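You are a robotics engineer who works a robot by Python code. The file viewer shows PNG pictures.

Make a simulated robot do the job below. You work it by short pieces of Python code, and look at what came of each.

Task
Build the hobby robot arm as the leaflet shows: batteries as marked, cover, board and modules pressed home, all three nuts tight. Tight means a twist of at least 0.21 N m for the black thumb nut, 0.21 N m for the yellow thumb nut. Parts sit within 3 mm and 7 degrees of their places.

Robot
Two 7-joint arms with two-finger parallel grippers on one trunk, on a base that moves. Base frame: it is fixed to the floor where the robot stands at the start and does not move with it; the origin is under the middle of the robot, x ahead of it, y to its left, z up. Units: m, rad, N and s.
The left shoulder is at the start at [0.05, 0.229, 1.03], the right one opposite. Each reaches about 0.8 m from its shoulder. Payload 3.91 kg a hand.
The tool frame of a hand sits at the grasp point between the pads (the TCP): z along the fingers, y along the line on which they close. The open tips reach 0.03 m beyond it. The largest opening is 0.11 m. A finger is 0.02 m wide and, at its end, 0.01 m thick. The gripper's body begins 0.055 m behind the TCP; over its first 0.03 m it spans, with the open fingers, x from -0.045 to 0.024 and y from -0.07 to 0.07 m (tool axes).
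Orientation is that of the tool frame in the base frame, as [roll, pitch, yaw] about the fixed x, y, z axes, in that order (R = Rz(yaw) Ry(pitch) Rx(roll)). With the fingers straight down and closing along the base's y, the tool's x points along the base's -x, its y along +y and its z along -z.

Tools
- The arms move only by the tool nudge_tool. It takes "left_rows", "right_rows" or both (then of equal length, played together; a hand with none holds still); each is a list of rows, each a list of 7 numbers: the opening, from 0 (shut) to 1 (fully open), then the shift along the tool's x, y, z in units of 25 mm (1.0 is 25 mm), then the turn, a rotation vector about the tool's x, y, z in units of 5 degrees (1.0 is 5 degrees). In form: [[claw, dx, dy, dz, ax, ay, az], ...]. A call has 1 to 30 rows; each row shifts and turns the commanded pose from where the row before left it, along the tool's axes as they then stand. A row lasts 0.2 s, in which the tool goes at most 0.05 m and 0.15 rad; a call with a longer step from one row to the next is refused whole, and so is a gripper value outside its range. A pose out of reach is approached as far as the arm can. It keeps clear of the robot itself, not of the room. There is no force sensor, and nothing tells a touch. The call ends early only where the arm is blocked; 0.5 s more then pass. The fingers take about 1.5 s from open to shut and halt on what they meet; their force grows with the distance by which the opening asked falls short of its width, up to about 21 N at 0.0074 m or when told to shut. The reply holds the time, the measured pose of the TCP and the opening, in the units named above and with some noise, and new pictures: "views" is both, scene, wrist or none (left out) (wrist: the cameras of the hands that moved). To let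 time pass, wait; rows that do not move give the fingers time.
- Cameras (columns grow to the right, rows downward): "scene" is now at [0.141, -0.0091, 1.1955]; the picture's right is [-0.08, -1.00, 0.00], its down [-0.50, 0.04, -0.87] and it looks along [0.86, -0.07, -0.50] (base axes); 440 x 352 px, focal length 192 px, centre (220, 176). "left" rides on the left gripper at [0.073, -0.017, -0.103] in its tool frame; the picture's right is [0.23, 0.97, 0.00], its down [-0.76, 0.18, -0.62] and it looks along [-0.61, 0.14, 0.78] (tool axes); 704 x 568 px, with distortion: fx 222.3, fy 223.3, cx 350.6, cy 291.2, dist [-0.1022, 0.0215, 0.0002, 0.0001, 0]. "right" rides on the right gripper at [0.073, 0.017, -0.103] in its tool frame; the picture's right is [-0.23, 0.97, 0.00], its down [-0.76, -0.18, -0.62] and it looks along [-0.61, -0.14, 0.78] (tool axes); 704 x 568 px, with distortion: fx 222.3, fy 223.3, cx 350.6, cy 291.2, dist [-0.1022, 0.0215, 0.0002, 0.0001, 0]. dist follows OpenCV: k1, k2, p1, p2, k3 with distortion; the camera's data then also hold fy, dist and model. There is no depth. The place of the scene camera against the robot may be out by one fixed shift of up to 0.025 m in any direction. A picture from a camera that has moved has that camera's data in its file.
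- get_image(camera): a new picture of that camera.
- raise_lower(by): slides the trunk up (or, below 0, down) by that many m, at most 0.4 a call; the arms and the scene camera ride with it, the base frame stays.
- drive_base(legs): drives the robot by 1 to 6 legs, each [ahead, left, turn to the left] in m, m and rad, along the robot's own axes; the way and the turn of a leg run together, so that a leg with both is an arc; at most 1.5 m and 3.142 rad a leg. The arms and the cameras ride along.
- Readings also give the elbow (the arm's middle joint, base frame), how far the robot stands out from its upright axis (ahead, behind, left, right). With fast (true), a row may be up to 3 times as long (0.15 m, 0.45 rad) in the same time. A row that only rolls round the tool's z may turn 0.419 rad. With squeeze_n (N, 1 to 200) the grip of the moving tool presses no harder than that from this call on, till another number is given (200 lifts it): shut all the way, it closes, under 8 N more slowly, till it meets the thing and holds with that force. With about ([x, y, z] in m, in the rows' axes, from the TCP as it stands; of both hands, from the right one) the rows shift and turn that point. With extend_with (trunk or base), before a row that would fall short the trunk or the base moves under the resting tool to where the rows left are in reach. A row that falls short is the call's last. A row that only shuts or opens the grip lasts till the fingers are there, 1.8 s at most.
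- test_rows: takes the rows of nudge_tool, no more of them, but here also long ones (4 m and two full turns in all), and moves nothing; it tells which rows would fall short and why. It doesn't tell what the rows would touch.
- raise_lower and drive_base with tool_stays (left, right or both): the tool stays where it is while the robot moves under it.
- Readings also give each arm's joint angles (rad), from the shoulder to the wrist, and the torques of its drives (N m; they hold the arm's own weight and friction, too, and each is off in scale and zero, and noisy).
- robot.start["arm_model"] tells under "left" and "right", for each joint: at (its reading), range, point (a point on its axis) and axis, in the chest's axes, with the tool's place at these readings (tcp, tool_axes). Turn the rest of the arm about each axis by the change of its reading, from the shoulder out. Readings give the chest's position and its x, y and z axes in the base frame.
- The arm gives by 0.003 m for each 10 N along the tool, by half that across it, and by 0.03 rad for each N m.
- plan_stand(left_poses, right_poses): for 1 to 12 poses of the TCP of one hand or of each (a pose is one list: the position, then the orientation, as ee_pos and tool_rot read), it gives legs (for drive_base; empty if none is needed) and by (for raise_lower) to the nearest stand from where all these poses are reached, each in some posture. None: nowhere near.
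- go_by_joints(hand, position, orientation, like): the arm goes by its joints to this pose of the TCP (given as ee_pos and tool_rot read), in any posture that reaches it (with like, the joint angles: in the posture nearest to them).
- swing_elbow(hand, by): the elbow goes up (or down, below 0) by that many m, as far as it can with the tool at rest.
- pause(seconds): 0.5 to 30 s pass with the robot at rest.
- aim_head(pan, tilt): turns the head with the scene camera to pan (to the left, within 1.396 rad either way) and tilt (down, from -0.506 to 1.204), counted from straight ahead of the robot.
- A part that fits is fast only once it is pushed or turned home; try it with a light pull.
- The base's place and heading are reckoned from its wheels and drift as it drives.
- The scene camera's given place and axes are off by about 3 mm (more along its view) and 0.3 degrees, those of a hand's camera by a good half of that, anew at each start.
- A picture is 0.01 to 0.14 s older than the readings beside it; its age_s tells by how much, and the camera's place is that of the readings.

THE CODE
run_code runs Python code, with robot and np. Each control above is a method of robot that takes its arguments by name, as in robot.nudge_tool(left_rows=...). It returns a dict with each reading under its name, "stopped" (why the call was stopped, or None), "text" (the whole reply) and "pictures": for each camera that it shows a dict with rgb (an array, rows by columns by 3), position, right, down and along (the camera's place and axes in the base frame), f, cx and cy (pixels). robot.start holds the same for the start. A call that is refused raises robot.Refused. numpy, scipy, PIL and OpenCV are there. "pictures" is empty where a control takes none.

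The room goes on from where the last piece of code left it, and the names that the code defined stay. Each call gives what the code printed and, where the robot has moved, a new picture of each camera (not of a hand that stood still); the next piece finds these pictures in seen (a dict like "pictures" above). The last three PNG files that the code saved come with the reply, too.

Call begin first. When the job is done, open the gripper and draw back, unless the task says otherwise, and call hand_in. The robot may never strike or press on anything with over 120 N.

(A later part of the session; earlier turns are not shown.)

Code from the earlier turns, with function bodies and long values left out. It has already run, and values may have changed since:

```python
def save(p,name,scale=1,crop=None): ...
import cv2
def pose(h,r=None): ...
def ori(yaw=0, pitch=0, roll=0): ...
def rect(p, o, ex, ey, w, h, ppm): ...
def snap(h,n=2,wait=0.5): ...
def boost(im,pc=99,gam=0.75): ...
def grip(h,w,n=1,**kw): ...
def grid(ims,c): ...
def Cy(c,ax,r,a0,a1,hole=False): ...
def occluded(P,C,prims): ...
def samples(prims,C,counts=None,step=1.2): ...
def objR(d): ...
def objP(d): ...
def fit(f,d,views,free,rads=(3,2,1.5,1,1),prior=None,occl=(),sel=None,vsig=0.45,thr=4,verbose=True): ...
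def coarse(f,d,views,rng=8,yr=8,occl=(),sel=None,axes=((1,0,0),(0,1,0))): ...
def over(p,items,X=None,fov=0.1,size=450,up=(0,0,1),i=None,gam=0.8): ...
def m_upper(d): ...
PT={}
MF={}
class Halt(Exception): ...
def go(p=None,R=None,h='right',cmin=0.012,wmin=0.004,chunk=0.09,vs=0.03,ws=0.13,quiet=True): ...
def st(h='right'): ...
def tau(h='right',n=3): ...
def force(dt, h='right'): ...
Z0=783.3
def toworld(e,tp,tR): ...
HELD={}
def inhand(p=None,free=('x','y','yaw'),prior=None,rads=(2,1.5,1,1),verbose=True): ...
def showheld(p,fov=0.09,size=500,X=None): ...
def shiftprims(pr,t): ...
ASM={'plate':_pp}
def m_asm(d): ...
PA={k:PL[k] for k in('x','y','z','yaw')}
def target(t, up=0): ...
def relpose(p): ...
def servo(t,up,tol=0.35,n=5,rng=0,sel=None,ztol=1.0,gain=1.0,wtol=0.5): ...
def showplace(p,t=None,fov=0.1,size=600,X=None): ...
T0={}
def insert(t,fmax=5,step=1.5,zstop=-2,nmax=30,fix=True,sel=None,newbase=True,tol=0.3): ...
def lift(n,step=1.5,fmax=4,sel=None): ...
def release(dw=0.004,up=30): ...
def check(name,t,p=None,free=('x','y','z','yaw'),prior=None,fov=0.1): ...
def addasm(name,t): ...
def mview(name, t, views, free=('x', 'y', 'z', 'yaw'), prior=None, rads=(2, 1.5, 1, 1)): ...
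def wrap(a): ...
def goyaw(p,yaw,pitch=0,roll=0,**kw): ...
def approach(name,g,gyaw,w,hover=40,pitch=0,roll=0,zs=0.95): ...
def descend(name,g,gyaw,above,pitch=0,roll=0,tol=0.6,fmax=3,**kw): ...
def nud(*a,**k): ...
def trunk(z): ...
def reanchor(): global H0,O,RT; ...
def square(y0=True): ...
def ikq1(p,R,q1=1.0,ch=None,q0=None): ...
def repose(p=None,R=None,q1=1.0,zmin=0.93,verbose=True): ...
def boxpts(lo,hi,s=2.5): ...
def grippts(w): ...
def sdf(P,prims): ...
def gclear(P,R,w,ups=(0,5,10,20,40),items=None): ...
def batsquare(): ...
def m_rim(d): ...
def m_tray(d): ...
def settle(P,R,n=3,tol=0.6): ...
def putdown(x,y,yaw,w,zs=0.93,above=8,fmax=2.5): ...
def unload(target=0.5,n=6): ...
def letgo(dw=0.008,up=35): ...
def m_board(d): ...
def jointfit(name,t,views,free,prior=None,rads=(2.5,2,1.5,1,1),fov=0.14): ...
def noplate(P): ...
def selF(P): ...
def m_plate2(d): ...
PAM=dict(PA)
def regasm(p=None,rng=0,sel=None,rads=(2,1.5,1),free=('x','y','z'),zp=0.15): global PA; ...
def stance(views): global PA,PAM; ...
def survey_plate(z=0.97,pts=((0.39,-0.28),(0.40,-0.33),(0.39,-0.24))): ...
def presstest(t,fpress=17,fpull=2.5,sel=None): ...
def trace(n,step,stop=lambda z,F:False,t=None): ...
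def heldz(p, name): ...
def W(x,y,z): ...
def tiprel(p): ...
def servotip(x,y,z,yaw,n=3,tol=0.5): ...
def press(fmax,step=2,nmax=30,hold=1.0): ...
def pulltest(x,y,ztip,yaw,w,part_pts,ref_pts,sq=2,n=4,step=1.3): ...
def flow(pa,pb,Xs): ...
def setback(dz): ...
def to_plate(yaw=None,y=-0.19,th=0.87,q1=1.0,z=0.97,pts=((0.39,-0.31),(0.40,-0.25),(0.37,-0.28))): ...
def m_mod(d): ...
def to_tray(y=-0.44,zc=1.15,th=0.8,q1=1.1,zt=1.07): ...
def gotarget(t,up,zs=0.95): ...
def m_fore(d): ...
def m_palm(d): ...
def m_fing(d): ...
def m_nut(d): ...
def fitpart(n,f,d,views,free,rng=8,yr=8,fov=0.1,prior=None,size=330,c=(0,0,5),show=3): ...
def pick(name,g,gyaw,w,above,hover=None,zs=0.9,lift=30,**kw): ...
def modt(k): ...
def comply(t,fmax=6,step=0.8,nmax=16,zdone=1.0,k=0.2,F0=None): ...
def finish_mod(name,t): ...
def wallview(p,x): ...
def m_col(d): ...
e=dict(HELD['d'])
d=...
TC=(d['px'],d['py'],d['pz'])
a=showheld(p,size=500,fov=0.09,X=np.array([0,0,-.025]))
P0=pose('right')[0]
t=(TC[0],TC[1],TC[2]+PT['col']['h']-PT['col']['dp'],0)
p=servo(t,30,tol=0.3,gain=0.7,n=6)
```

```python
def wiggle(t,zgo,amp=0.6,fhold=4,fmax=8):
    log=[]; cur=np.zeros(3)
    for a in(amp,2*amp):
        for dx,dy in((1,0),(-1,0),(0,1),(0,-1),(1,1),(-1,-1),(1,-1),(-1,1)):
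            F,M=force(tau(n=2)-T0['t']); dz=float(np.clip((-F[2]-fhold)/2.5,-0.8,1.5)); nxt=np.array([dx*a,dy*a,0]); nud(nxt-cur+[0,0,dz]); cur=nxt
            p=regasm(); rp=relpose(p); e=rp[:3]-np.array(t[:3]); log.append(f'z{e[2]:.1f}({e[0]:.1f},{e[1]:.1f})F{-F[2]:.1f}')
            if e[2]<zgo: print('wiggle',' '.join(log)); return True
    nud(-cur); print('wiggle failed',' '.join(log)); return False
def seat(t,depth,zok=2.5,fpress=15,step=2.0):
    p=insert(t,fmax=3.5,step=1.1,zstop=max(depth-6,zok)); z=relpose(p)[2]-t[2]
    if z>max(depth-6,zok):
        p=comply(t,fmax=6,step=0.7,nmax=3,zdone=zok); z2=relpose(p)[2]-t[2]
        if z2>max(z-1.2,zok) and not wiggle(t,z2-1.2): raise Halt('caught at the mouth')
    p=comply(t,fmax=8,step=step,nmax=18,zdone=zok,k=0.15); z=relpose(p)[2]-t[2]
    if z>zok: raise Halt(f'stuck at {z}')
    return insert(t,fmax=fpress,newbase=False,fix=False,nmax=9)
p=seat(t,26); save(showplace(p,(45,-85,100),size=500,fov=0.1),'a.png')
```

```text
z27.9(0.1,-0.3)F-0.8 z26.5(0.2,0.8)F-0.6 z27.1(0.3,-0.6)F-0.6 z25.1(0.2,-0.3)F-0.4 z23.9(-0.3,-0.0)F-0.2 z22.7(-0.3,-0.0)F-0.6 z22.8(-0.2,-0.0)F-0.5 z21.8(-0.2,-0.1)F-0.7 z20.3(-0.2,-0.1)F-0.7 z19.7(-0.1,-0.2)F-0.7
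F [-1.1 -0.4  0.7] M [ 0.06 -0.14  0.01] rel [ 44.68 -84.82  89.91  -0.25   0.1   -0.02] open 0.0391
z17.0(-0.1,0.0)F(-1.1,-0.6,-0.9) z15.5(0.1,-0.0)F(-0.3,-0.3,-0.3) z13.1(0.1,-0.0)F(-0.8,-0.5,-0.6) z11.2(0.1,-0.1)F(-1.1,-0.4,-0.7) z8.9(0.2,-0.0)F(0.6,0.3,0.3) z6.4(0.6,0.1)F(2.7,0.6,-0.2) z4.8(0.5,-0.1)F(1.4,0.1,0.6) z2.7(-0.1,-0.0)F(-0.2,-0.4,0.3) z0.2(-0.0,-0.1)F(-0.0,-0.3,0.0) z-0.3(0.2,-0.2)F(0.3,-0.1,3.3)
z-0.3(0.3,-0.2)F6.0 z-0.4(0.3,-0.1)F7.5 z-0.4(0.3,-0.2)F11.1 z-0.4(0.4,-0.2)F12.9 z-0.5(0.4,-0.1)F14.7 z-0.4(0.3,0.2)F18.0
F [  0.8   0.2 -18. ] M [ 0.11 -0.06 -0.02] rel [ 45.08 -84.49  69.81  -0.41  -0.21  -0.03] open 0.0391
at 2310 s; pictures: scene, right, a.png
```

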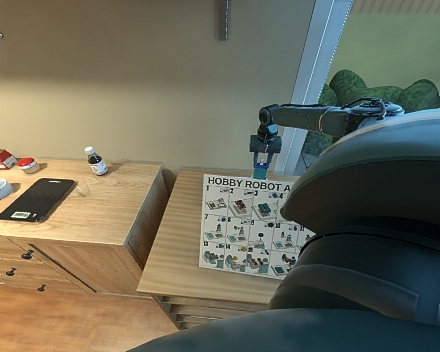

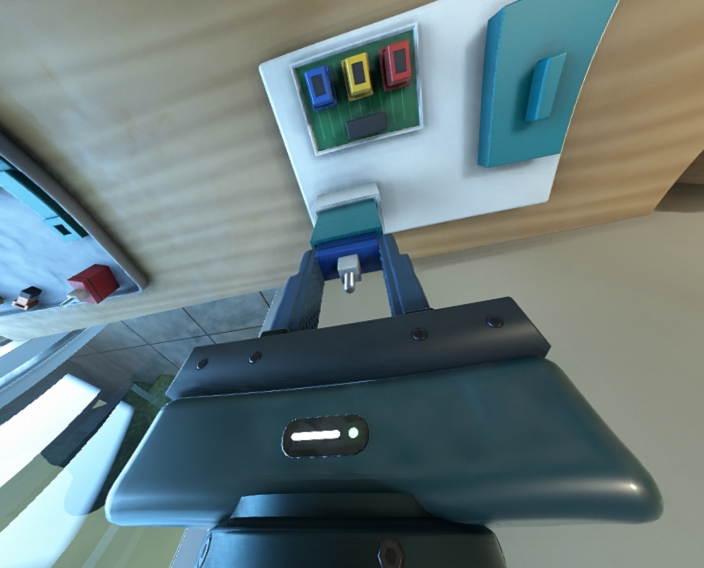

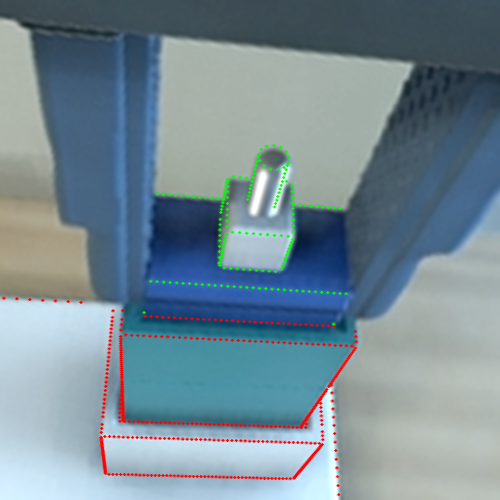

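```python
nud((0,0,4)); letgo(dw=0.012,up=50); grip('right',0.09); V=[snap('right')]
for P,y in(([0.43,-0.36,0.995],-70),([0.435,-0.37,0.995],85),([0.42,-0.33,0.995],0)):
    goyaw(P,y); V.append(snap('right'))
d,ims=jointfit('sblue',t,V,['px','py','pz','sh','st'],fov=0.15); TS=(d['px'],d['py'],d['pz']); PT['sblue'].update(sh=d['sh'],st=d['st']); addasm('sblue',TS+(0,))
to_tray(th=0.55); V=[]
for P,y,pt in(([0.17,-0.82,0.89],0,0),([0.17,-0.82,0.88],-95,0),([0.17,-0.77,0.88],85,0),([0.17,-0.87,0.86],-95,-0),([0.14,-0.80,0.89],-160,0)):
    try: goyaw(P,y,pt); V.append(snap('right'))
    except Halt as e: print(e)
d=dict(PT['upper']); d.update(z=Z0,h=13,bh=10,sh=36,x=115,y=-798)
ims=fitpart('upper',m_upper,d,V,['yaw','w','i','h','L','bw','bh','a','b','ia','ib','sh'],fov=0.16,c=(0,55,10),size=600,show=4)
save(grid(ims,2),'a.png')
```

```text
F at release [-0.3 -0.   0.1]
x=406.13(0.40) y=-279.58(0.40) z=804.08(0.41) yaw=-0.53(0.02) px=44.54(0.08) py=-84.69(0.07) pz=69.78(0.25) sh=12.84(0.40) st=14.38(0.54) n 11174 res 0.31
base [-0.2752 -0.4413  0.5487] chest z 1.2799
predicted clear [0.1397 0.3022] margin 0.00 ikerr 0.0820 q [ 0.57  2.21 -1.35  2.15  1.75 -0.75  3.  ]
upper: x=113.17(0.42) y=-797.97(0.40) yaw=-97.28(0.03) w=28.11(0.11) i=12.15(0.12) h=12.95(0.32) L=105.03(0.25) bw=24.01(0.10) bh=9.43(0.34) a=49.15(0.15) b=28.93(0.12) ia=40.23(0.15) ib=20.07(0.13) sh=34.32(0.29) n 2926 res 0.21
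at 2356 s; pictures: scene, right, left, a.png
```

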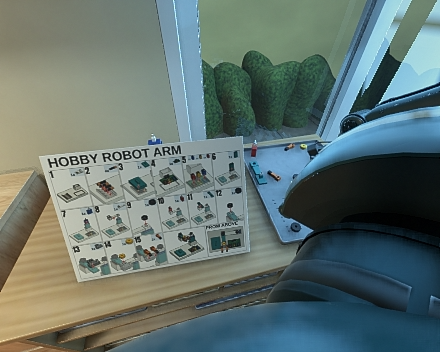

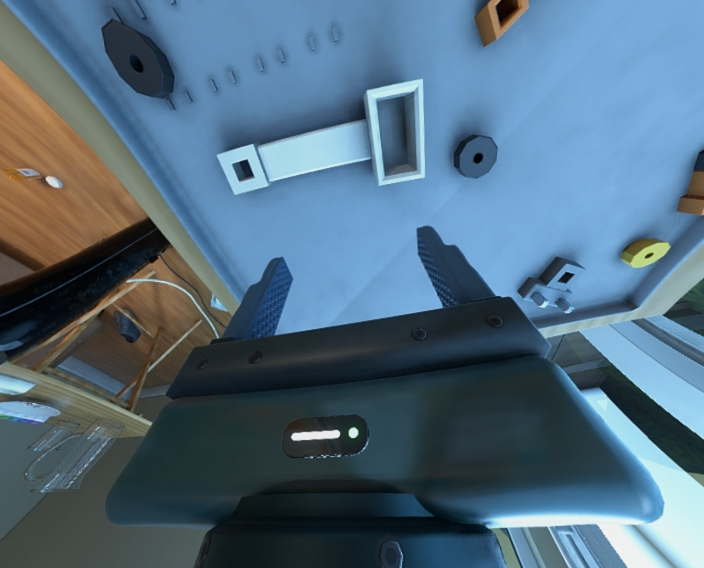

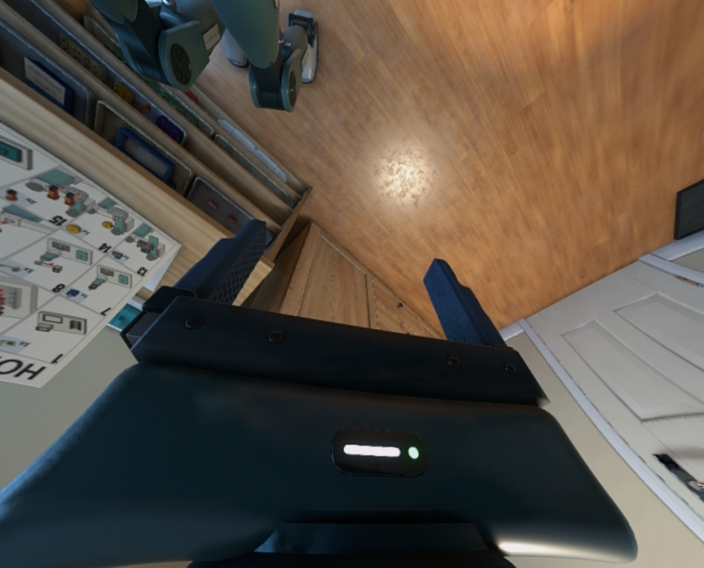

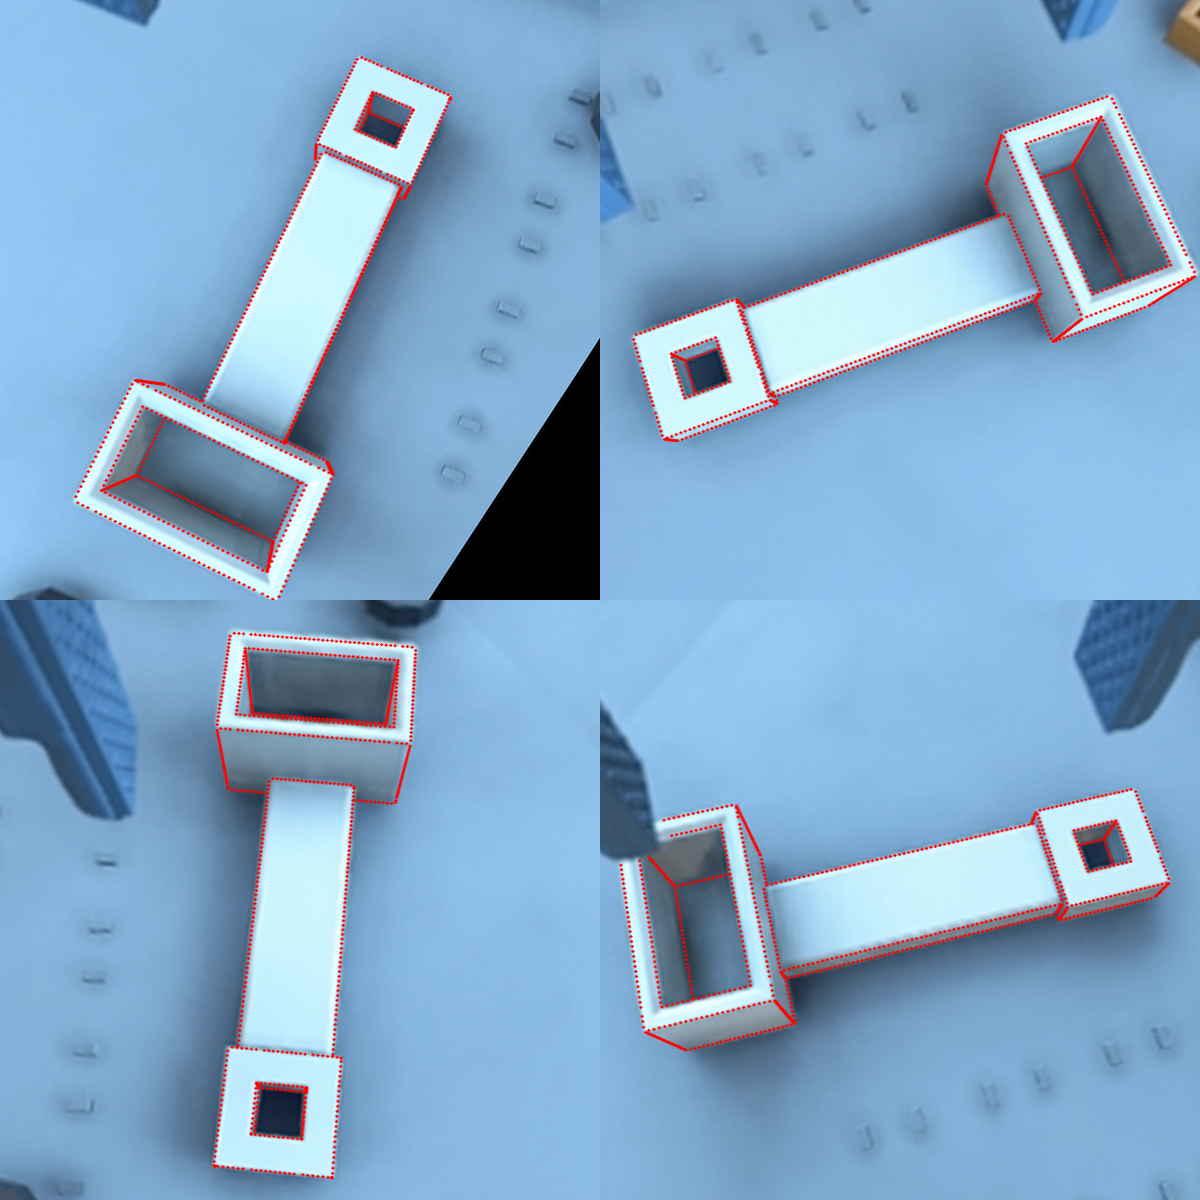

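```python
go([0.15,-0.82,0.9],ori(-50))
p=pick('upper',(0,0,32.5),90,0.040,16,hover=35,zs=0.89,lift=30); inhand(p,free=('x','y','z','yaw','rx','ry')); square(); inhand(p,free=('x','rx','yaw'),prior=dict(rx=1,yaw=.5)); a=showheld(p,size=500,fov=0.08,X=np.array([0.01,0,-.025]))
SB=PT['sblue']; t=(TS[0],TS[1],TS[2]+SB['h'],0)
to_plate(90,y=-0.28,z=1.02); gotarget(t,45,zs=1.02); inhand(free=('x','rx','yaw'),prior=dict(rx=1,yaw=.5)); p=servo(t,31,tol=0.3,gain=0.7,n=6)
save(grid([a,showplace(p,(45,-85,130),size=500,fov=0.08)],2),'a.png')
```

```text
clear {'upper': 5.9, 'floor': 2.5}
p [ 114.  -798.4  849.7] yaw -7.3 q [ 0.87  2.16 -1.65  2.2   1.49 -0.8   0.73] clr [0.138 0.393] open 0.0406
upper at [ 113.3 -798.6  783.3  -97.4] left err [ 0.  -0.7  0.8] [ 0.1  0.3 -0.1] res 0.16 n 374 it 0
upper at [ 113.8 -798.   783.3  -97.3] left err [-0.7 -0.5 -0.1] [-0.2  0.1  0.1] res 0.16 n 326 it 3
down [(4, -0.5), (7, -0.7), (10, -0.9), (13, -0.5), (15, 0.6)] F [-0.1 -0.1 -0.6]
upper at [ 113.  -798.1  783.3  -97.5] left err [-0.2 -0.4 -0.7] [-0.1  0.1  0. ] res 0.21 n 290 it 1
opening 0.0269 in hand {'x': -0.21, 'y': -0.25, 'z': -32.83, 'yaw': -90.18, 'rx': 0.0, 'ry': 0.37}
x=-0.20(0.11) y=-0.35(0.11) yaw=-90.02(0.30) n 176 res 0.22
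x=-0.19(0.31) y=-0.29(0.17) z=-32.67(0.44) yaw=-89.93(0.32) rx=0.38(0.62) ry=0.57(0.73) n 177 res 0.22
x=-0.12(0.16) rx=0.64(0.59) yaw=-90.27(0.26) n 174 res 0.24
base [-0.274  -0.2832  0.88  ] chest z 1.2802
stance [ 407.55 -279.33  804.43   -0.65    0.32] sd [0.02 0.55 0.21 0.03 0.  ]
p [ 449.1 -364.8  993.1] yaw 89.6 q [ 0.73  1.35 -0.83  1.2   1.44 -1.44 -0.89] clr [0.119 0.042] open 0.0269
x=-0.45(0.15) rx=-0.23(0.66) yaw=-89.88(0.26) n 177 res 0.29
rel [ 44.3  -84.05 141.49   0.21  -0.17  -0.26] err [ 0.23 -0.64  0.51] it 5 res 0.33 n 2357
at 2402 s; pictures: scene, right, left, a.png
```

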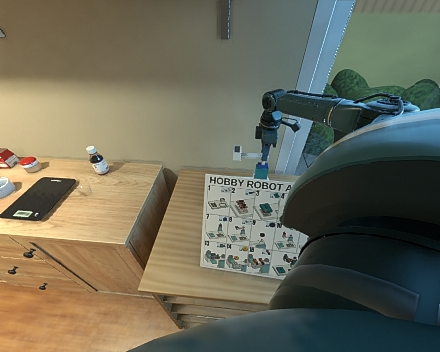

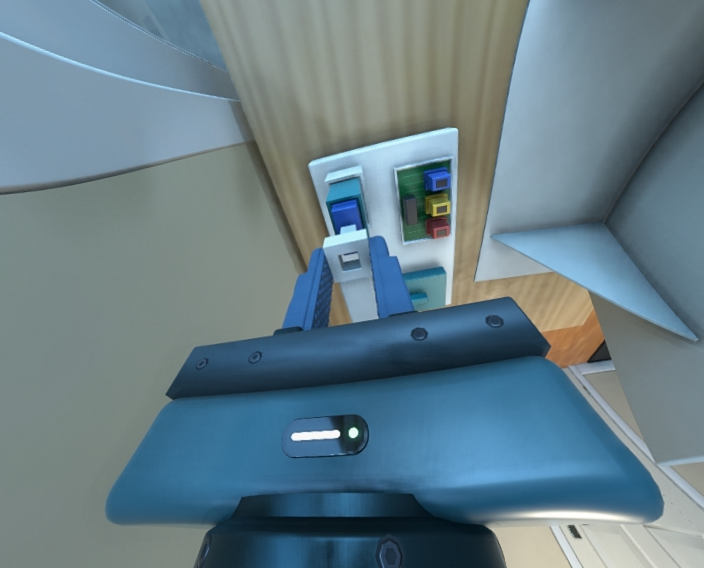

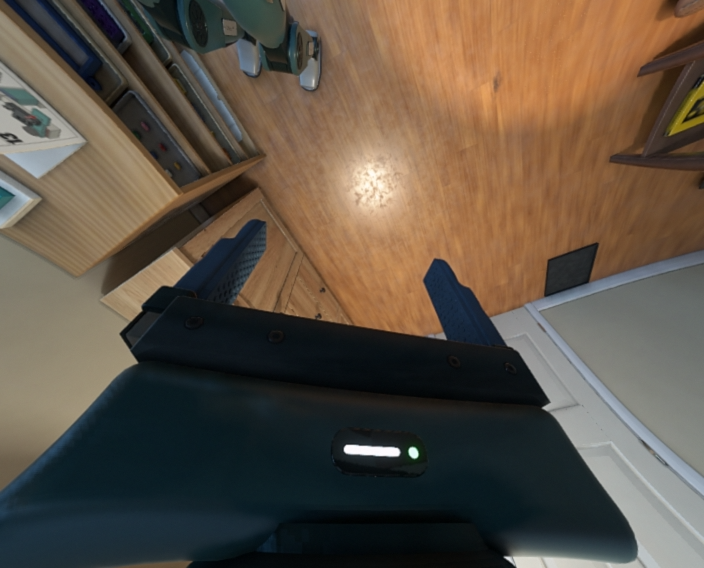

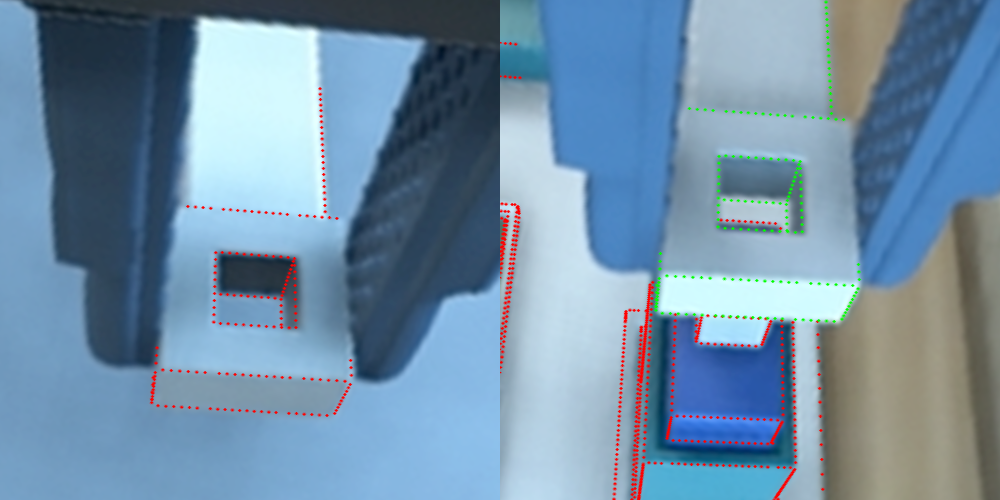

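```python
HELD['d'].update(yaw=-90,rx=0,x=-0.3)
nud((0,-0.4,-1)); T0['t']=tau(); p=insert(t,fmax=3,step=3,zstop=20,newbase=False)
p=servo(t,17,tol=0.3,gain=0.6,n=5)
p=seat(t,13,zok=2.0,step=1.5); save(showplace(p,(45,-85,122),size=500,fov=0.08),'a.png')
```

```text
z26.0(-0.2,-0.2)F-0.2 z23.5(-0.2,0.7)F-0.1 z21.3(0.1,-0.4)F-0.0 z17.7(0.1,-0.5)F-0.0
F [0.1 0.3 0. ] M [-0.09  0.02 -0.01] rel [ 44.6  -85.15 128.71   0.07  -0.19   0.02] open 0.0269
rel [ 44.67 -84.18 128.09   0.08  -0.16  -0.02] err [-0.13 -0.52 -0.09] it 4 res 0.33 n 2185
z14.6(0.2,-0.5)F-0.7 z13.2(0.0,0.6)F-0.7 z11.6(0.1,-0.5)F-0.7 z10.8(0.1,0.5)F-0.7 z9.9(0.2,-0.4)F-0.0 z8.5(0.1,-0.2)F-0.7 z7.4(0.2,-0.2)F-0.2 z7.3(-0.6,-0.1)F0.2 z4.9(0.3,0.2)F-0.9
F [-1.1 -0.9  0.9] M [ 0.13 -0.21 -0.01] rel [ 44.8  -84.52 115.92   0.1   -0.15  -0.01] open 0.0269
z3.5(0.2,-0.1)F(-0.7,-0.6,-0.7) z2.3(0.2,0.0)F(-0.6,-0.4,-0.4) z1.0(0.3,-0.0)F(-0.2,-0.3,-0.4) z0.3(0.3,-0.0)F(-0.8,-0.6,0.2) z0.1(0.3,-0.0)F(-0.6,-0.2,3.4)
z0.1(0.2,-0.0)F5.2 z0.1(0.4,-0.0)F6.7 z-0.0(0.5,0.0)F10.3 z-0.1(0.6,0.0)F11.8 z-0.3(0.4,0.0)F14.9 z-0.4(0.6,0.1)F18.5
F [  1.9   0.2 -18.5] M [-0.01 -0.17 -0.02] rel [ 45.12 -84.63 110.58  -0.13  -0.07   0.19] open 0.0269
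at 2448 s; pictures: scene, right, a.png
```

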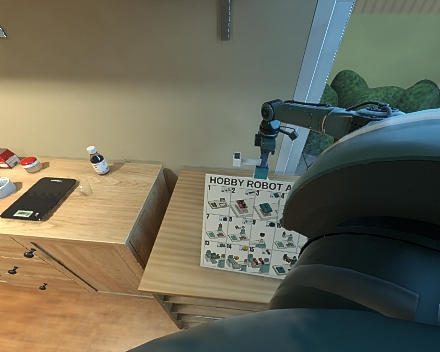

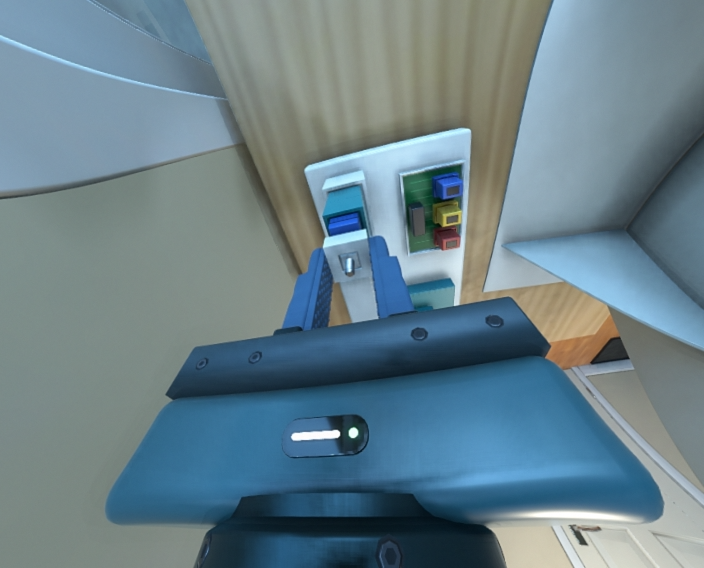

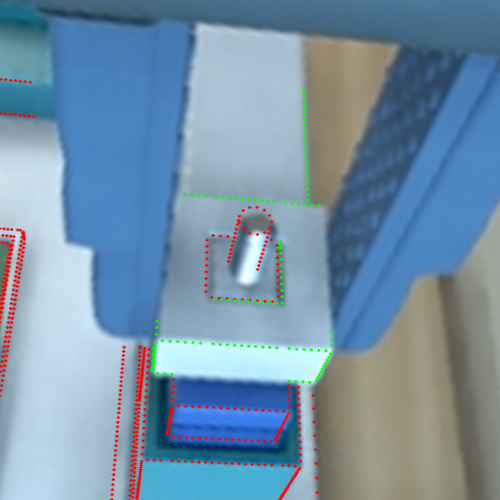

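```python
def platecam(p):
    q=dict(p); R=objR(PA).T; o=objP(PA); q['position']=R@(p['position']-o); q['tp']=R@(p['tp']-o); q['tR']=R@p['tR']
    for k in('right','down','along'): q[k]=R@p[k]
    return q
ZERO=dict(x=0,y=0,z=0,yaw=0)
def toT_d(d):
    e=dict(d); e['x'],e['y'],e['z']=(objP(PAM)+objR(PAM)@objP(d))*1e3; e['yaw']=d['yaw']+PAM['yaw']; return e
def mview2(name,t,views,free=('x','y','z','yaw','rx','ry'),rads=(3,2,1.5,1,1),fov=0.16,c=(0,0,10),prior=None,size=450):
    global PA
    d=dict(PT[name]); d.update(x=t[0],y=t[1],z=t[2],yaw=t[3],rx=t[4] if len(t)>4 else 0,ry=t[5] if len(t)>4 else 0); d.pop('_off',None); qs=[]
    for p in views:
        PA=fit(m_asm,{k:PAM[k] for k in('x','y','z','yaw')},[p],['x','y','z'],rads=(2,1.5,1),occl=[(MF[name],toT_d(d))],prior=dict(z=.15),verbose=False); qs.append(platecam(p))
    print(name,end=' on plate: '); d=fit(MF[name],d,qs,list(free),rads=rads,occl=[(m_asm,ZERO)],vsig=0.15,prior=prior)
    return d,[over(q,[(m_asm,ZERO),(MF[name],d)],X=objP(d)+objR(d)@np.array(c)*1e-3,fov=fov,size=size,up=(0,0,1)) for q in qs]
def views(lst):
    V=[]
    for P,y in lst: goyaw(P,y); V.append(snap('right'))
    return V
nud((0,0,4)); letgo(dw=0.012,up=45); grip('right',0.09)
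V=views((([0.44,-0.35,1.02],85),([0.42,-0.31,1.02],0),([0.44,-0.28,1.02],-85)))
d,ims=mview2('upper',t,V,c=(0,50,10)); TU=d
save(grid(ims,3),'a.png')
```

```text
F at release [-0.3 -0.1 -0.1]
upper on plate: x=45.20(0.12) y=-84.89(0.11) z=112.14(0.20) yaw=-0.00(0.06) rx=-2.29(0.12) ry=-0.39(0.22) n 1861 res 0.27
at 2464 s; pictures: scene, right, a.png
```

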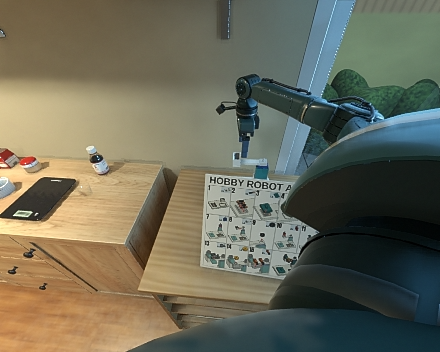

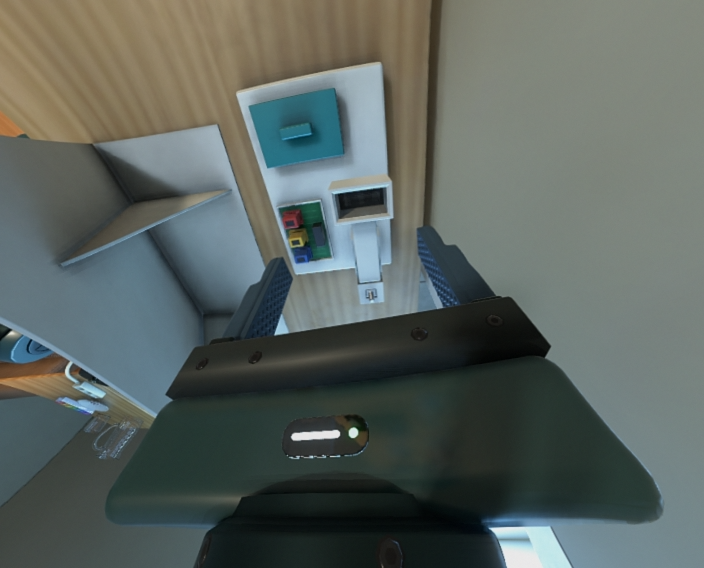

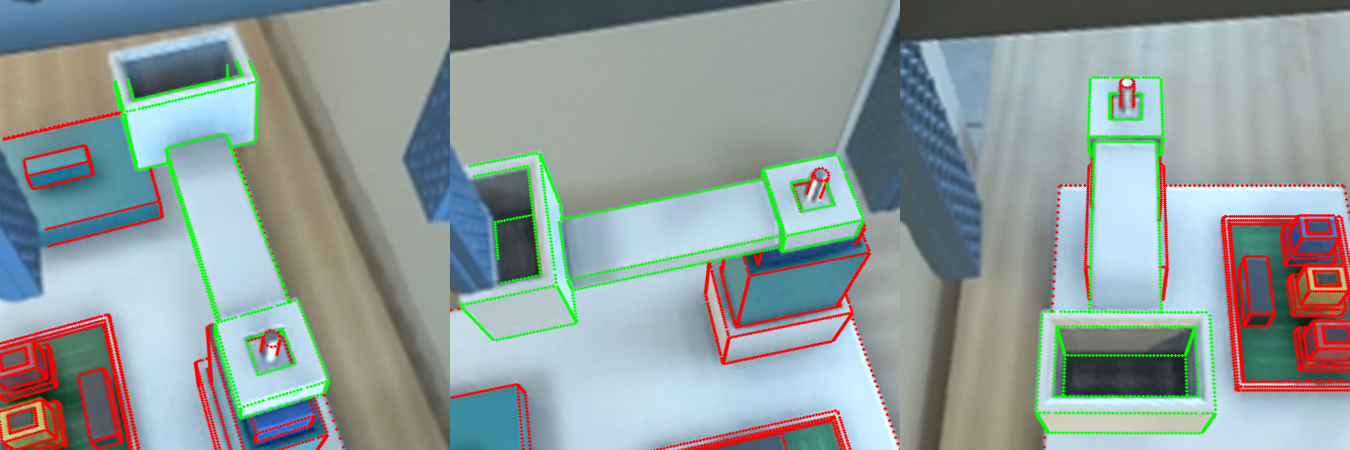

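```python
def m_asm_tilt(name,d):  # add a tilted part as stepped, axis-aligned pieces is not exact: keep it as an occluder only
    pass
OCC={'upper':TU}
_regasm_old=regasm
def regasm(p=None,rng=0,sel=None,rads=(2,1.5,1),free=('x','y','z'),zp=0.15):
    global PA
    p=p or snap('right'); occ=[(MF[HELD['n']],toworld(HELD['d'],p['tp'],p['tR']))] if HELD else []
    occ+=[(MF[k],toT_d(v)) for k,v in OCC.items()]
    d={k:PAM[k] for k in('x','y','z','yaw')}
    if rng: d=coarse(m_asm,d,[p],rng,0,occ); rads=(4,3,2,1.5,1); free=('x','y','z','yaw'); zp=1
    PA=fit(m_asm,d,[p],list(free),rads=rads,occl=occ,sel=sel,prior=dict(z=zp),verbose=False); return p
go([0.40,-0.31,1.04],ori(-30)); to_tray(th=0.7,zt=1.08)
V=views((([0.30,-0.84,0.88],0),([0.27,-0.87,0.87],-90),([0.27,-0.81,0.87],85)))
ims=fitpart('nut2',m_nut,dict(PT['nut2']),V,['r','h','ri'],rng=8,yr=0,fov=0.05,size=400)
def polyinfo(p,d,verbose=True):
    c=objP(d)+objR(d)@[0,0,d['h']*1e-3]; ppm=20; im=rect(p,c+[0.018,0.018,0],np.array([0,-1.,0]),np.array([-1.,0,0]),0.036,0.036,ppm*1000).astype(np.float32)
    th=np.radians(np.arange(360)); rr=np.arange(11.5,15.6,0.05)
    X=(18-rr[None]*np.sin(th)[:,None])*ppm-.5; Y=(18-rr[None]*np.cos(th)[:,None])*ppm-.5
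    pol=cv2.remap(im,X.astype(np.float32),Y.astype(np.float32),cv2.INTER_LINEAR); g=np.linalg.norm(pol[:,8:]-pol[:,:-8],axis=2); r=rr[4:-4][g.argmax(1)]
    to=(p['position']-c)[:2]; far=(np.cos(th)*to[0]+np.sin(th)*to[1])/np.linalg.norm(to)<0.1
    out={}
    for n in(8,10,12,14,16):
        A=np.c_[np.ones(360),np.cos(th),np.sin(th),np.cos(n*th),np.sin(n*th)][far]; x=np.linalg.lstsq(A,r[far],rcond=None)[0]; out[n]=(round(float(np.hypot(x[3],x[4])),2),round(float(np.degrees(np.arctan2(x[4],x[3]))/n),1))
    if verbose: print(out)
    return out,im.astype(np.uint8)
for p in V: o,im=polyinfo(p,PT['nut2']); ims.append(cv2.resize(boost(im),(400,400)))
save(grid(ims,3),'a.png')
```

```text
base [-0.2751 -0.4368  0.6988] chest z 1.2804
nut2: x=273.12(0.48) y=-843.06(0.47) r=13.72(0.12) h=10.35(0.95) ri=3.13(0.13) n 341 res 0.25
{8: (0.06, -1.5), 10: (0.25, 14.9), 12: (0.08, 8.2), 14: (0.01, -5.5), 16: (0.04, 2.1)}
{8: (0.08, -18.7), 10: (0.17, 11.0), 12: (0.08, -9.5), 14: (0.02, 6.8), 16: (0.03, 9.6)}
{8: (0.08, -12.9), 10: (0.2, 13.7), 12: (0.13, -9.8), 14: (0.03, 8.6), 16: (0.03, 7.1)}
at 2487 s; pictures: scene, right, left, a.png
```

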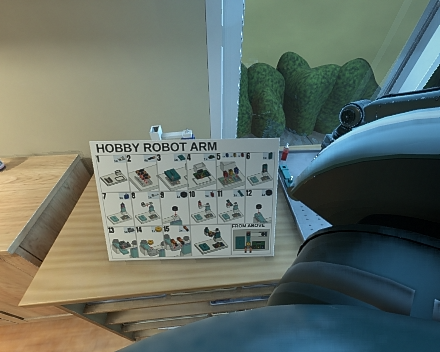

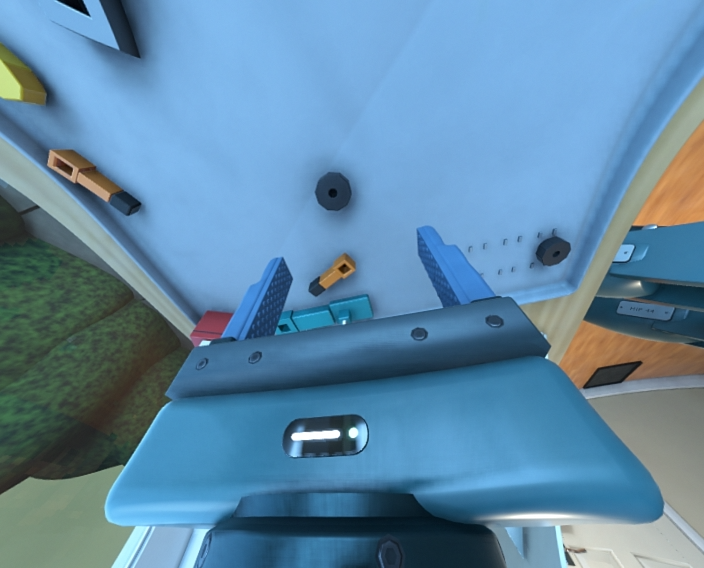

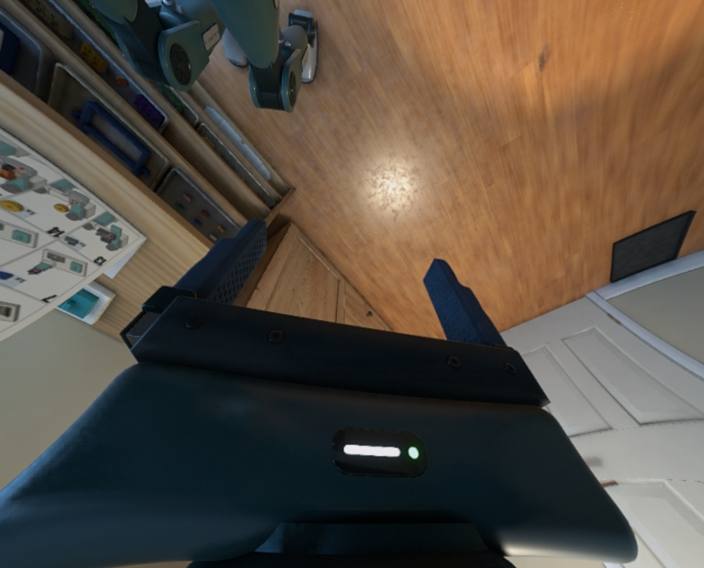

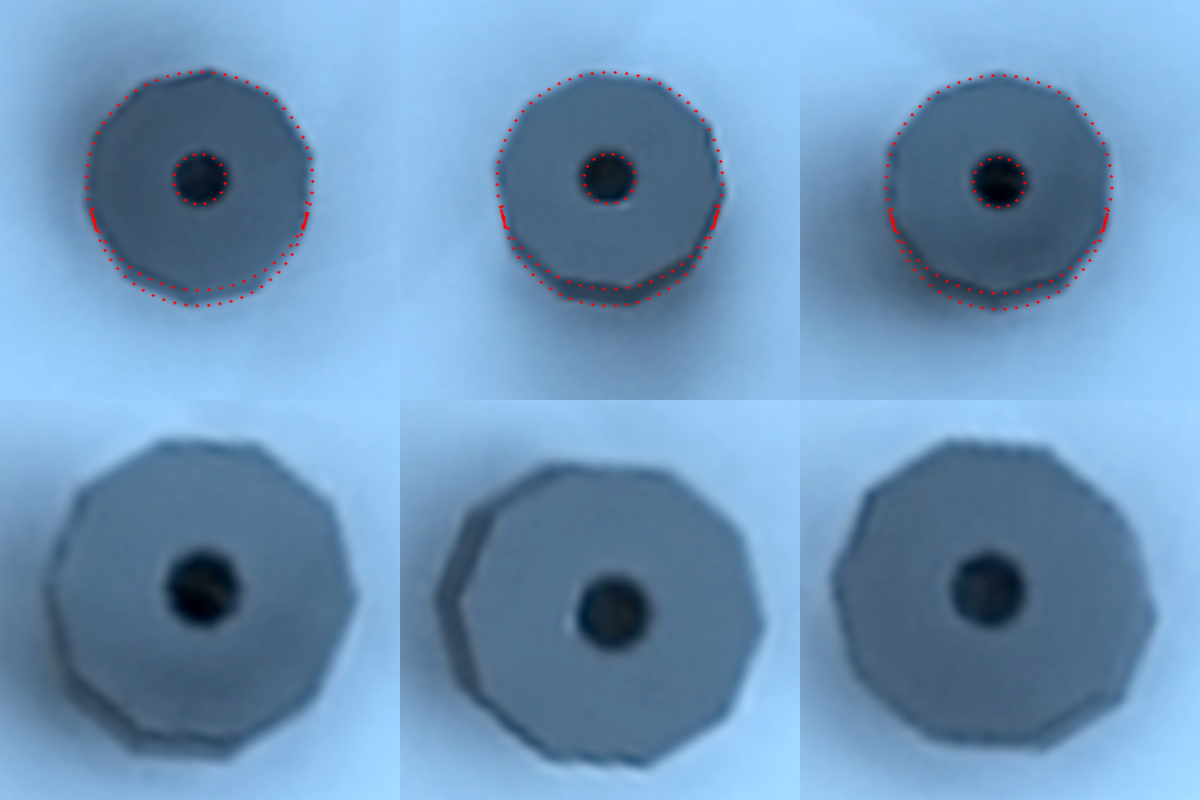

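```python
_samples0=samples; _occluded0=occluded; _sdf0=sdf
def _strip(prims): return [b[:3]+(b[3]*0.965,)+b[4:7] if len(b)==8 else b for b in prims]
def occluded(P,C,prims): return _occluded0(P,C,_strip(prims))
def sdf(P,prims): return _sdf0(P,[b[:7] for b in prims])
def samples(prims,C,counts=None,step=1.2):
    pol=[b for b in prims if len(b)==8]; rest=[b for b in prims if len(b)!=8]
    out=_samples0(rest,C,counts,step)
    for _,c,ax,r,a0,a1,hole,n in pol:
        for k in range(n):
            v0=r*np.array([np.cos(2*np.pi*k/n),np.sin(2*np.pi*k/n),0]); v1=r*np.array([np.cos(2*np.pi*(k+1)/n),np.sin(2*np.pi*(k+1)/n),0])
            T=(v1-v0)/np.linalg.norm(v1-v0); nn=(v0+v1)/np.linalg.norm(v0+v1); s=np.linspace(.15,.85,7)[:,None]
            segs=[(c+v0+(v1-v0)*s+[0,0,a1],T,nn,np.array([0,0,1.])),(c+v0+(v1-v0)*s+[0,0,a0],T,nn,np.array([0,0,-1.]))]
            for P,T_,e1,e2 in segs:
                for i,x in enumerate((P,np.broadcast_to(T_,P.shape),np.broadcast_to(e1,P.shape),np.broadcast_to(e2,P.shape),np.zeros(len(P),bool))): out[i]=np.concatenate([out[i],x])
    return out
def m_nut(d): return [Cy([0,0,0],2,d['r'],0,d['h'])+(10,),Cy([0,0,0],2,d['ri'],0,d['h'],True)]
for n in('nut1','nut2','nuty'): MF[n]=m_nut; PT[n].update(r=14,h=10,ri=3.1)
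PT['nut2']['yaw']=14
PT['nut2']=fit(m_nut,PT['nut2'],V,['x','y','yaw','r','h','ri'],rads=(1.5,1,1),vsig=0.7)
for n in('nut1','nuty'): PT[n].update({k:PT['nut2'][k] for k in('r','h','ri')})
goyaw([0.27,-0.84,0.88],20)
p=pick('nut2',(0,0,32.5),0,0.038,13,hover=30,zs=0.87,lift=30); inhand(p,free=('x','y','z','yaw','rx','ry')); print(HELD['d']['z'])
save(showheld(p,size=600,fov=0.06),'a.png')
```

```text
x=273.16(0.42) y=-843.03(0.42) yaw=13.80(1.60) r=14.26(0.13) h=9.94(1.01) ri=3.10(0.14) n 316 res 0.21
clear {'nut2': 4.7, 'floor': 2.5}
p [ 272.6 -842.5  847.1] yaw 14.0 q [ 1.08  2.   -1.71  1.56  1.82 -1.   -0.08] clr [0.204 0.226] open 0.0381
nut2 at [ 274.6 -842.6  783.3   14.7] left err [ 2.5  0.2 -1.3] [-0.1 -0.4  0.7] res 0.21 n 121 it 0
nut2 at [ 275.1 -842.9  783.3   14.5] left err [-0.1 -0.5 -0.4] [-0.   0.1  1.3] res 0.2 n 118 it 3
down [(4, 0.1), (7, 0.2), (10, 0.2), (12, 0.6)] F [ 0.3 -0.2 -0.6]
nut2 at [ 274.8 -842.4  783.3   14.9] left err [-1.3 -0.3  1. ] [-0.   0.1  1.2] res 0.21 n 110 it 2
opening 0.0256 in hand {'x': -0.73, 'y': -0.86, 'z': -33.76, 'yaw': -0.69, 'rx': 0.01, 'ry': 0.1}
x=-0.77(0.12) y=-0.86(0.16) yaw=-0.65(1.69) n 85 res 0.21
x=-0.79(0.29) y=-0.82(0.19) z=-33.75(0.44) yaw=-0.57(1.69) rx=0.44(0.90) ry=0.73(0.81) n 86 res 0.23
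-33.7542827990887
at 2509 s; pictures: scene, right, a.png
```

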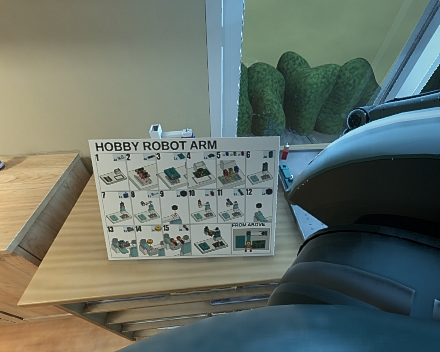

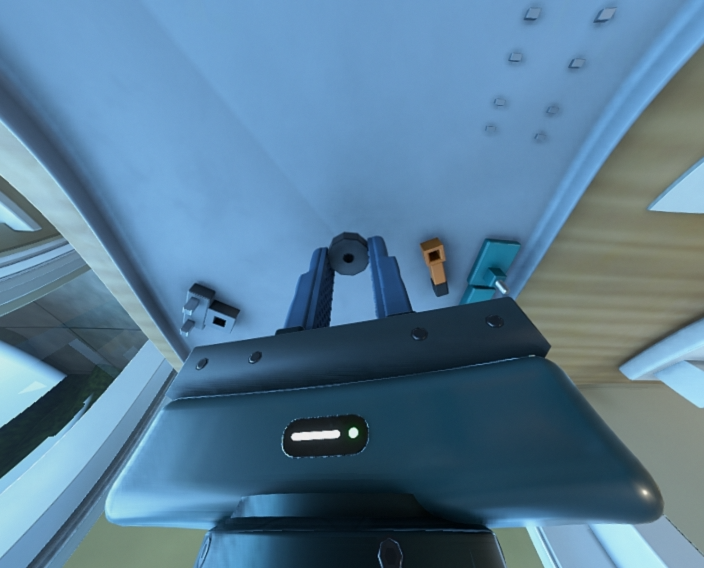

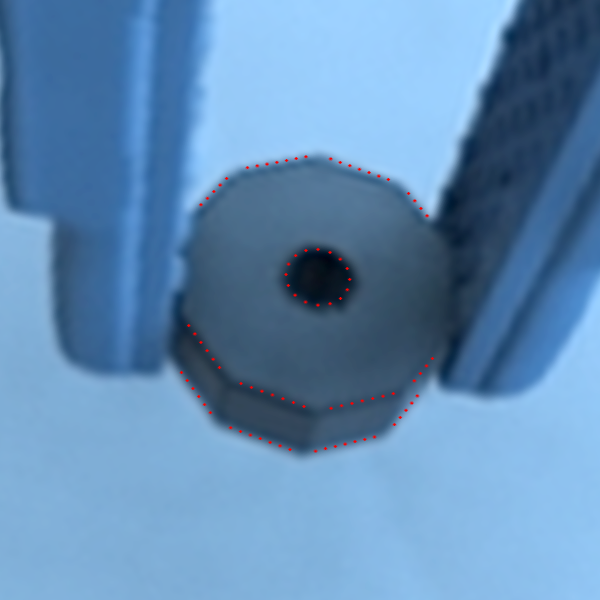

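```python
import inspect
st()
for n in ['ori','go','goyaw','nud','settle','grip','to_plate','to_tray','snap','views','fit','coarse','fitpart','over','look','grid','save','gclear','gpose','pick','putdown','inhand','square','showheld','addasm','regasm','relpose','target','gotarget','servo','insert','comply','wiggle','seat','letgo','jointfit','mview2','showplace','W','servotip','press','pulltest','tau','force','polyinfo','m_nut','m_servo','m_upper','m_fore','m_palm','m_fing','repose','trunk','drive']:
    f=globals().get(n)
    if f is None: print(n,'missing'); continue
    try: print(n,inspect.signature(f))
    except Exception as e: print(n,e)
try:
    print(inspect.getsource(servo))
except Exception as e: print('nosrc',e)
print(HELD)
print(list(ASM.keys()) if isinstance(ASM,dict) else len(ASM), OCC)
print(PA,PAM)
```

```text
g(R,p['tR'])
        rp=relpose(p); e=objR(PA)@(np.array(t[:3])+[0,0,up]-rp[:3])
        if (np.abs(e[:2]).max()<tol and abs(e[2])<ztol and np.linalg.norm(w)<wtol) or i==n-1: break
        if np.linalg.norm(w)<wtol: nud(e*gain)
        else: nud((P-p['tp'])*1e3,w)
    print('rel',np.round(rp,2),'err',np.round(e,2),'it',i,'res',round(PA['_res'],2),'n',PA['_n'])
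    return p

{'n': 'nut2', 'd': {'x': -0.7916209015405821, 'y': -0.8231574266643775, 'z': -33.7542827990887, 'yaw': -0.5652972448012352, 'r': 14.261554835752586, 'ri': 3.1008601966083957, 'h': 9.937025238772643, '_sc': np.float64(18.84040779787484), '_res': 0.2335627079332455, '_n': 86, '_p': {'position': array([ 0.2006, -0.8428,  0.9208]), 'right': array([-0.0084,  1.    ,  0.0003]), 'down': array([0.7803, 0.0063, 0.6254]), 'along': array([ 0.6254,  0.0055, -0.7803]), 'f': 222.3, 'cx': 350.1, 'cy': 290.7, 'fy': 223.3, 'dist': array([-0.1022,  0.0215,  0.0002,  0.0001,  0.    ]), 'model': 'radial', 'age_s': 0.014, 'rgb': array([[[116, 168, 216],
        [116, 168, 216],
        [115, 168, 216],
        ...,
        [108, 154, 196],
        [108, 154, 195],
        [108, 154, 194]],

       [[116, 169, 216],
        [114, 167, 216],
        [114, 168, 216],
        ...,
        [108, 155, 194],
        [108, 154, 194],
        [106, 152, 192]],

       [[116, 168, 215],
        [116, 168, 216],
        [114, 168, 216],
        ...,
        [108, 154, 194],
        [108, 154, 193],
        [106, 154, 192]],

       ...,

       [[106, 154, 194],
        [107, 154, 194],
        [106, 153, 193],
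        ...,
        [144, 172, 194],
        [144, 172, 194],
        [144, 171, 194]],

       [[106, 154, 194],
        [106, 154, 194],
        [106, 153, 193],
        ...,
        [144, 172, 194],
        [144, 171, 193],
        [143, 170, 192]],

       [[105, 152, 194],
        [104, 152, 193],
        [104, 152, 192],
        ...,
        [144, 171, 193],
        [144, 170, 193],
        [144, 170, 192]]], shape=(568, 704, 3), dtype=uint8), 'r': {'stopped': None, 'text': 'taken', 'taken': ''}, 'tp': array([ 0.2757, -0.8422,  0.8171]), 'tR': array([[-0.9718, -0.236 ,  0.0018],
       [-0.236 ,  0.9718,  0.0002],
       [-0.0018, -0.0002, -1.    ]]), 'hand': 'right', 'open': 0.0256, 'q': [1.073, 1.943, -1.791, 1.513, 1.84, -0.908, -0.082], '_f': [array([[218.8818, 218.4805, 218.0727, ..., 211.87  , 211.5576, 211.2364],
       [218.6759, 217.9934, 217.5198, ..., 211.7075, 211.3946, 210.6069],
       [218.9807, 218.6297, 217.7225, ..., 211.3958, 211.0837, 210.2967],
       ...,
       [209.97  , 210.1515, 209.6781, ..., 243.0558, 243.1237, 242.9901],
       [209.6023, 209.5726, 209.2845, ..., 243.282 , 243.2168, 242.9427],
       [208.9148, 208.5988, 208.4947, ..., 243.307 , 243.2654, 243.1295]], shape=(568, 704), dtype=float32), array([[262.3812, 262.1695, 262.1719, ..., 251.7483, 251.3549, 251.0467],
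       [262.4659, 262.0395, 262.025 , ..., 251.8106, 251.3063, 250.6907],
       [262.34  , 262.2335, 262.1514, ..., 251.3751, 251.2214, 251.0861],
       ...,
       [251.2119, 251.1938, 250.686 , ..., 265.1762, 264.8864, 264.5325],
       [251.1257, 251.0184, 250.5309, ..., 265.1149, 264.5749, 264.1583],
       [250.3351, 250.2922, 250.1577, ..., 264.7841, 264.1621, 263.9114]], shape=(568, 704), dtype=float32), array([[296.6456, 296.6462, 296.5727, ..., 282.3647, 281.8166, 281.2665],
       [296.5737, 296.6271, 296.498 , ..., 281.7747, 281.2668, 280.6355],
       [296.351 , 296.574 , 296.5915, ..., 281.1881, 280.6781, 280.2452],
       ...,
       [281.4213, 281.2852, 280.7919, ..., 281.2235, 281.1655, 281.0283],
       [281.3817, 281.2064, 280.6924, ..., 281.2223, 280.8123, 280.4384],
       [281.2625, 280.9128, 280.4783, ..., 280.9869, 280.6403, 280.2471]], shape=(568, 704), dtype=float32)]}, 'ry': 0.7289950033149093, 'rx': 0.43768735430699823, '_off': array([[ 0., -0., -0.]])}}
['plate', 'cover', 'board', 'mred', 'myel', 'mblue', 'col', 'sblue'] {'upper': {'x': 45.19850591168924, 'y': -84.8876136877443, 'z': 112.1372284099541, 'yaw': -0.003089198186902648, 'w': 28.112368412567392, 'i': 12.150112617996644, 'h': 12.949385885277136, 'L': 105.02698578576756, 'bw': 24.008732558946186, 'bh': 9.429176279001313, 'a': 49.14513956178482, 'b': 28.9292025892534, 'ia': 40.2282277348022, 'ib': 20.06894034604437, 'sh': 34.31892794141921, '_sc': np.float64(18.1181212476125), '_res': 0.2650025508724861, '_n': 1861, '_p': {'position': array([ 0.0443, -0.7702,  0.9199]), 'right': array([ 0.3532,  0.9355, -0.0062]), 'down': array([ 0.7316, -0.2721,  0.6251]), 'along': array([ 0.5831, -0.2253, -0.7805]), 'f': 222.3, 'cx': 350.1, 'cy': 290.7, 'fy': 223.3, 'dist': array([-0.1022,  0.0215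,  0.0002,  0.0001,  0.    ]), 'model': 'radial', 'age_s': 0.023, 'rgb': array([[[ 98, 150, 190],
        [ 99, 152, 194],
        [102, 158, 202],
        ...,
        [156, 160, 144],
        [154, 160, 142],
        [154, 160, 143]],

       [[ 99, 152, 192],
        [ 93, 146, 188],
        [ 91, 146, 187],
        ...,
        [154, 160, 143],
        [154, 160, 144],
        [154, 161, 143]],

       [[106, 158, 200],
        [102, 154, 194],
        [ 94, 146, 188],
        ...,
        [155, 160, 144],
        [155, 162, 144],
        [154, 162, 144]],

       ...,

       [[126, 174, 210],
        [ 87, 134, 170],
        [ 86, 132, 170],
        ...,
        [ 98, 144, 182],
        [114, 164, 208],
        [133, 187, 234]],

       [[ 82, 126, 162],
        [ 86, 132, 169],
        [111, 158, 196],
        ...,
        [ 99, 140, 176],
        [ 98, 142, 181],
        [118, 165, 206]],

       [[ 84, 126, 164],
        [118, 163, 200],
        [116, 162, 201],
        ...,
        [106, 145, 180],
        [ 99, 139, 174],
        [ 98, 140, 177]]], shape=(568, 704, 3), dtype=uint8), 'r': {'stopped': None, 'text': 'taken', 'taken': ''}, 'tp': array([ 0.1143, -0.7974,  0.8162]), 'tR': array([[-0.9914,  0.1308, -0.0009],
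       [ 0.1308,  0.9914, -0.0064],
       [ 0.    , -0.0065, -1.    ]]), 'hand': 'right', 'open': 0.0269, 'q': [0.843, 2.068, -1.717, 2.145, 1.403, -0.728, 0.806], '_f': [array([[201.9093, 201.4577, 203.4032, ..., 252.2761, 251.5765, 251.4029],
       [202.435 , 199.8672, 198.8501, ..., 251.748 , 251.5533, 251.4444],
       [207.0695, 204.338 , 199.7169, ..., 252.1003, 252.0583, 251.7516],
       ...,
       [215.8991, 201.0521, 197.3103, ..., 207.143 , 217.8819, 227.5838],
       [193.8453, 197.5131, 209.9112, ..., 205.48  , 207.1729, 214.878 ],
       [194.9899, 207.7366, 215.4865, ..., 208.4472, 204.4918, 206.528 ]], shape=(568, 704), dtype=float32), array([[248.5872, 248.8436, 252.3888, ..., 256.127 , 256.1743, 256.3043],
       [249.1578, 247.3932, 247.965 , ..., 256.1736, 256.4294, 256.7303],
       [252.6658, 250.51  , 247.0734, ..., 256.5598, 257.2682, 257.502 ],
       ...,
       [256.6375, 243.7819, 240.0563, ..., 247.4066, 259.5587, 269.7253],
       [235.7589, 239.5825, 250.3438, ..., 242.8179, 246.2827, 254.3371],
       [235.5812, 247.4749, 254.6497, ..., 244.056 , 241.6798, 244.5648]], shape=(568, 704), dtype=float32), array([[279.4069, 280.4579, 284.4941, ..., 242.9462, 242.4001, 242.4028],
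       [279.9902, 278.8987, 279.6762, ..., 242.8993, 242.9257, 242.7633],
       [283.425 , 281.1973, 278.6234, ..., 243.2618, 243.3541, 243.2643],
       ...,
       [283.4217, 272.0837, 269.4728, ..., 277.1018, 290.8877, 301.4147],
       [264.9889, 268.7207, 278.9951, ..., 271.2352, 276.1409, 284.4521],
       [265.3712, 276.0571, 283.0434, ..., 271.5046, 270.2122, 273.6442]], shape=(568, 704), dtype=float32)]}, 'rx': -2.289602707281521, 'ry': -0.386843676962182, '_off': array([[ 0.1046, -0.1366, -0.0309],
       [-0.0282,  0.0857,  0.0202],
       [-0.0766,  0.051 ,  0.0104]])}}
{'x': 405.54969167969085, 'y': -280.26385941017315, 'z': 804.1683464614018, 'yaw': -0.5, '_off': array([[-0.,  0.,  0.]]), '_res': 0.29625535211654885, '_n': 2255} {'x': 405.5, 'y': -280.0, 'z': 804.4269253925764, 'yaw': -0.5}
at 2509 s; pictures: none, as the robot has not moved
```

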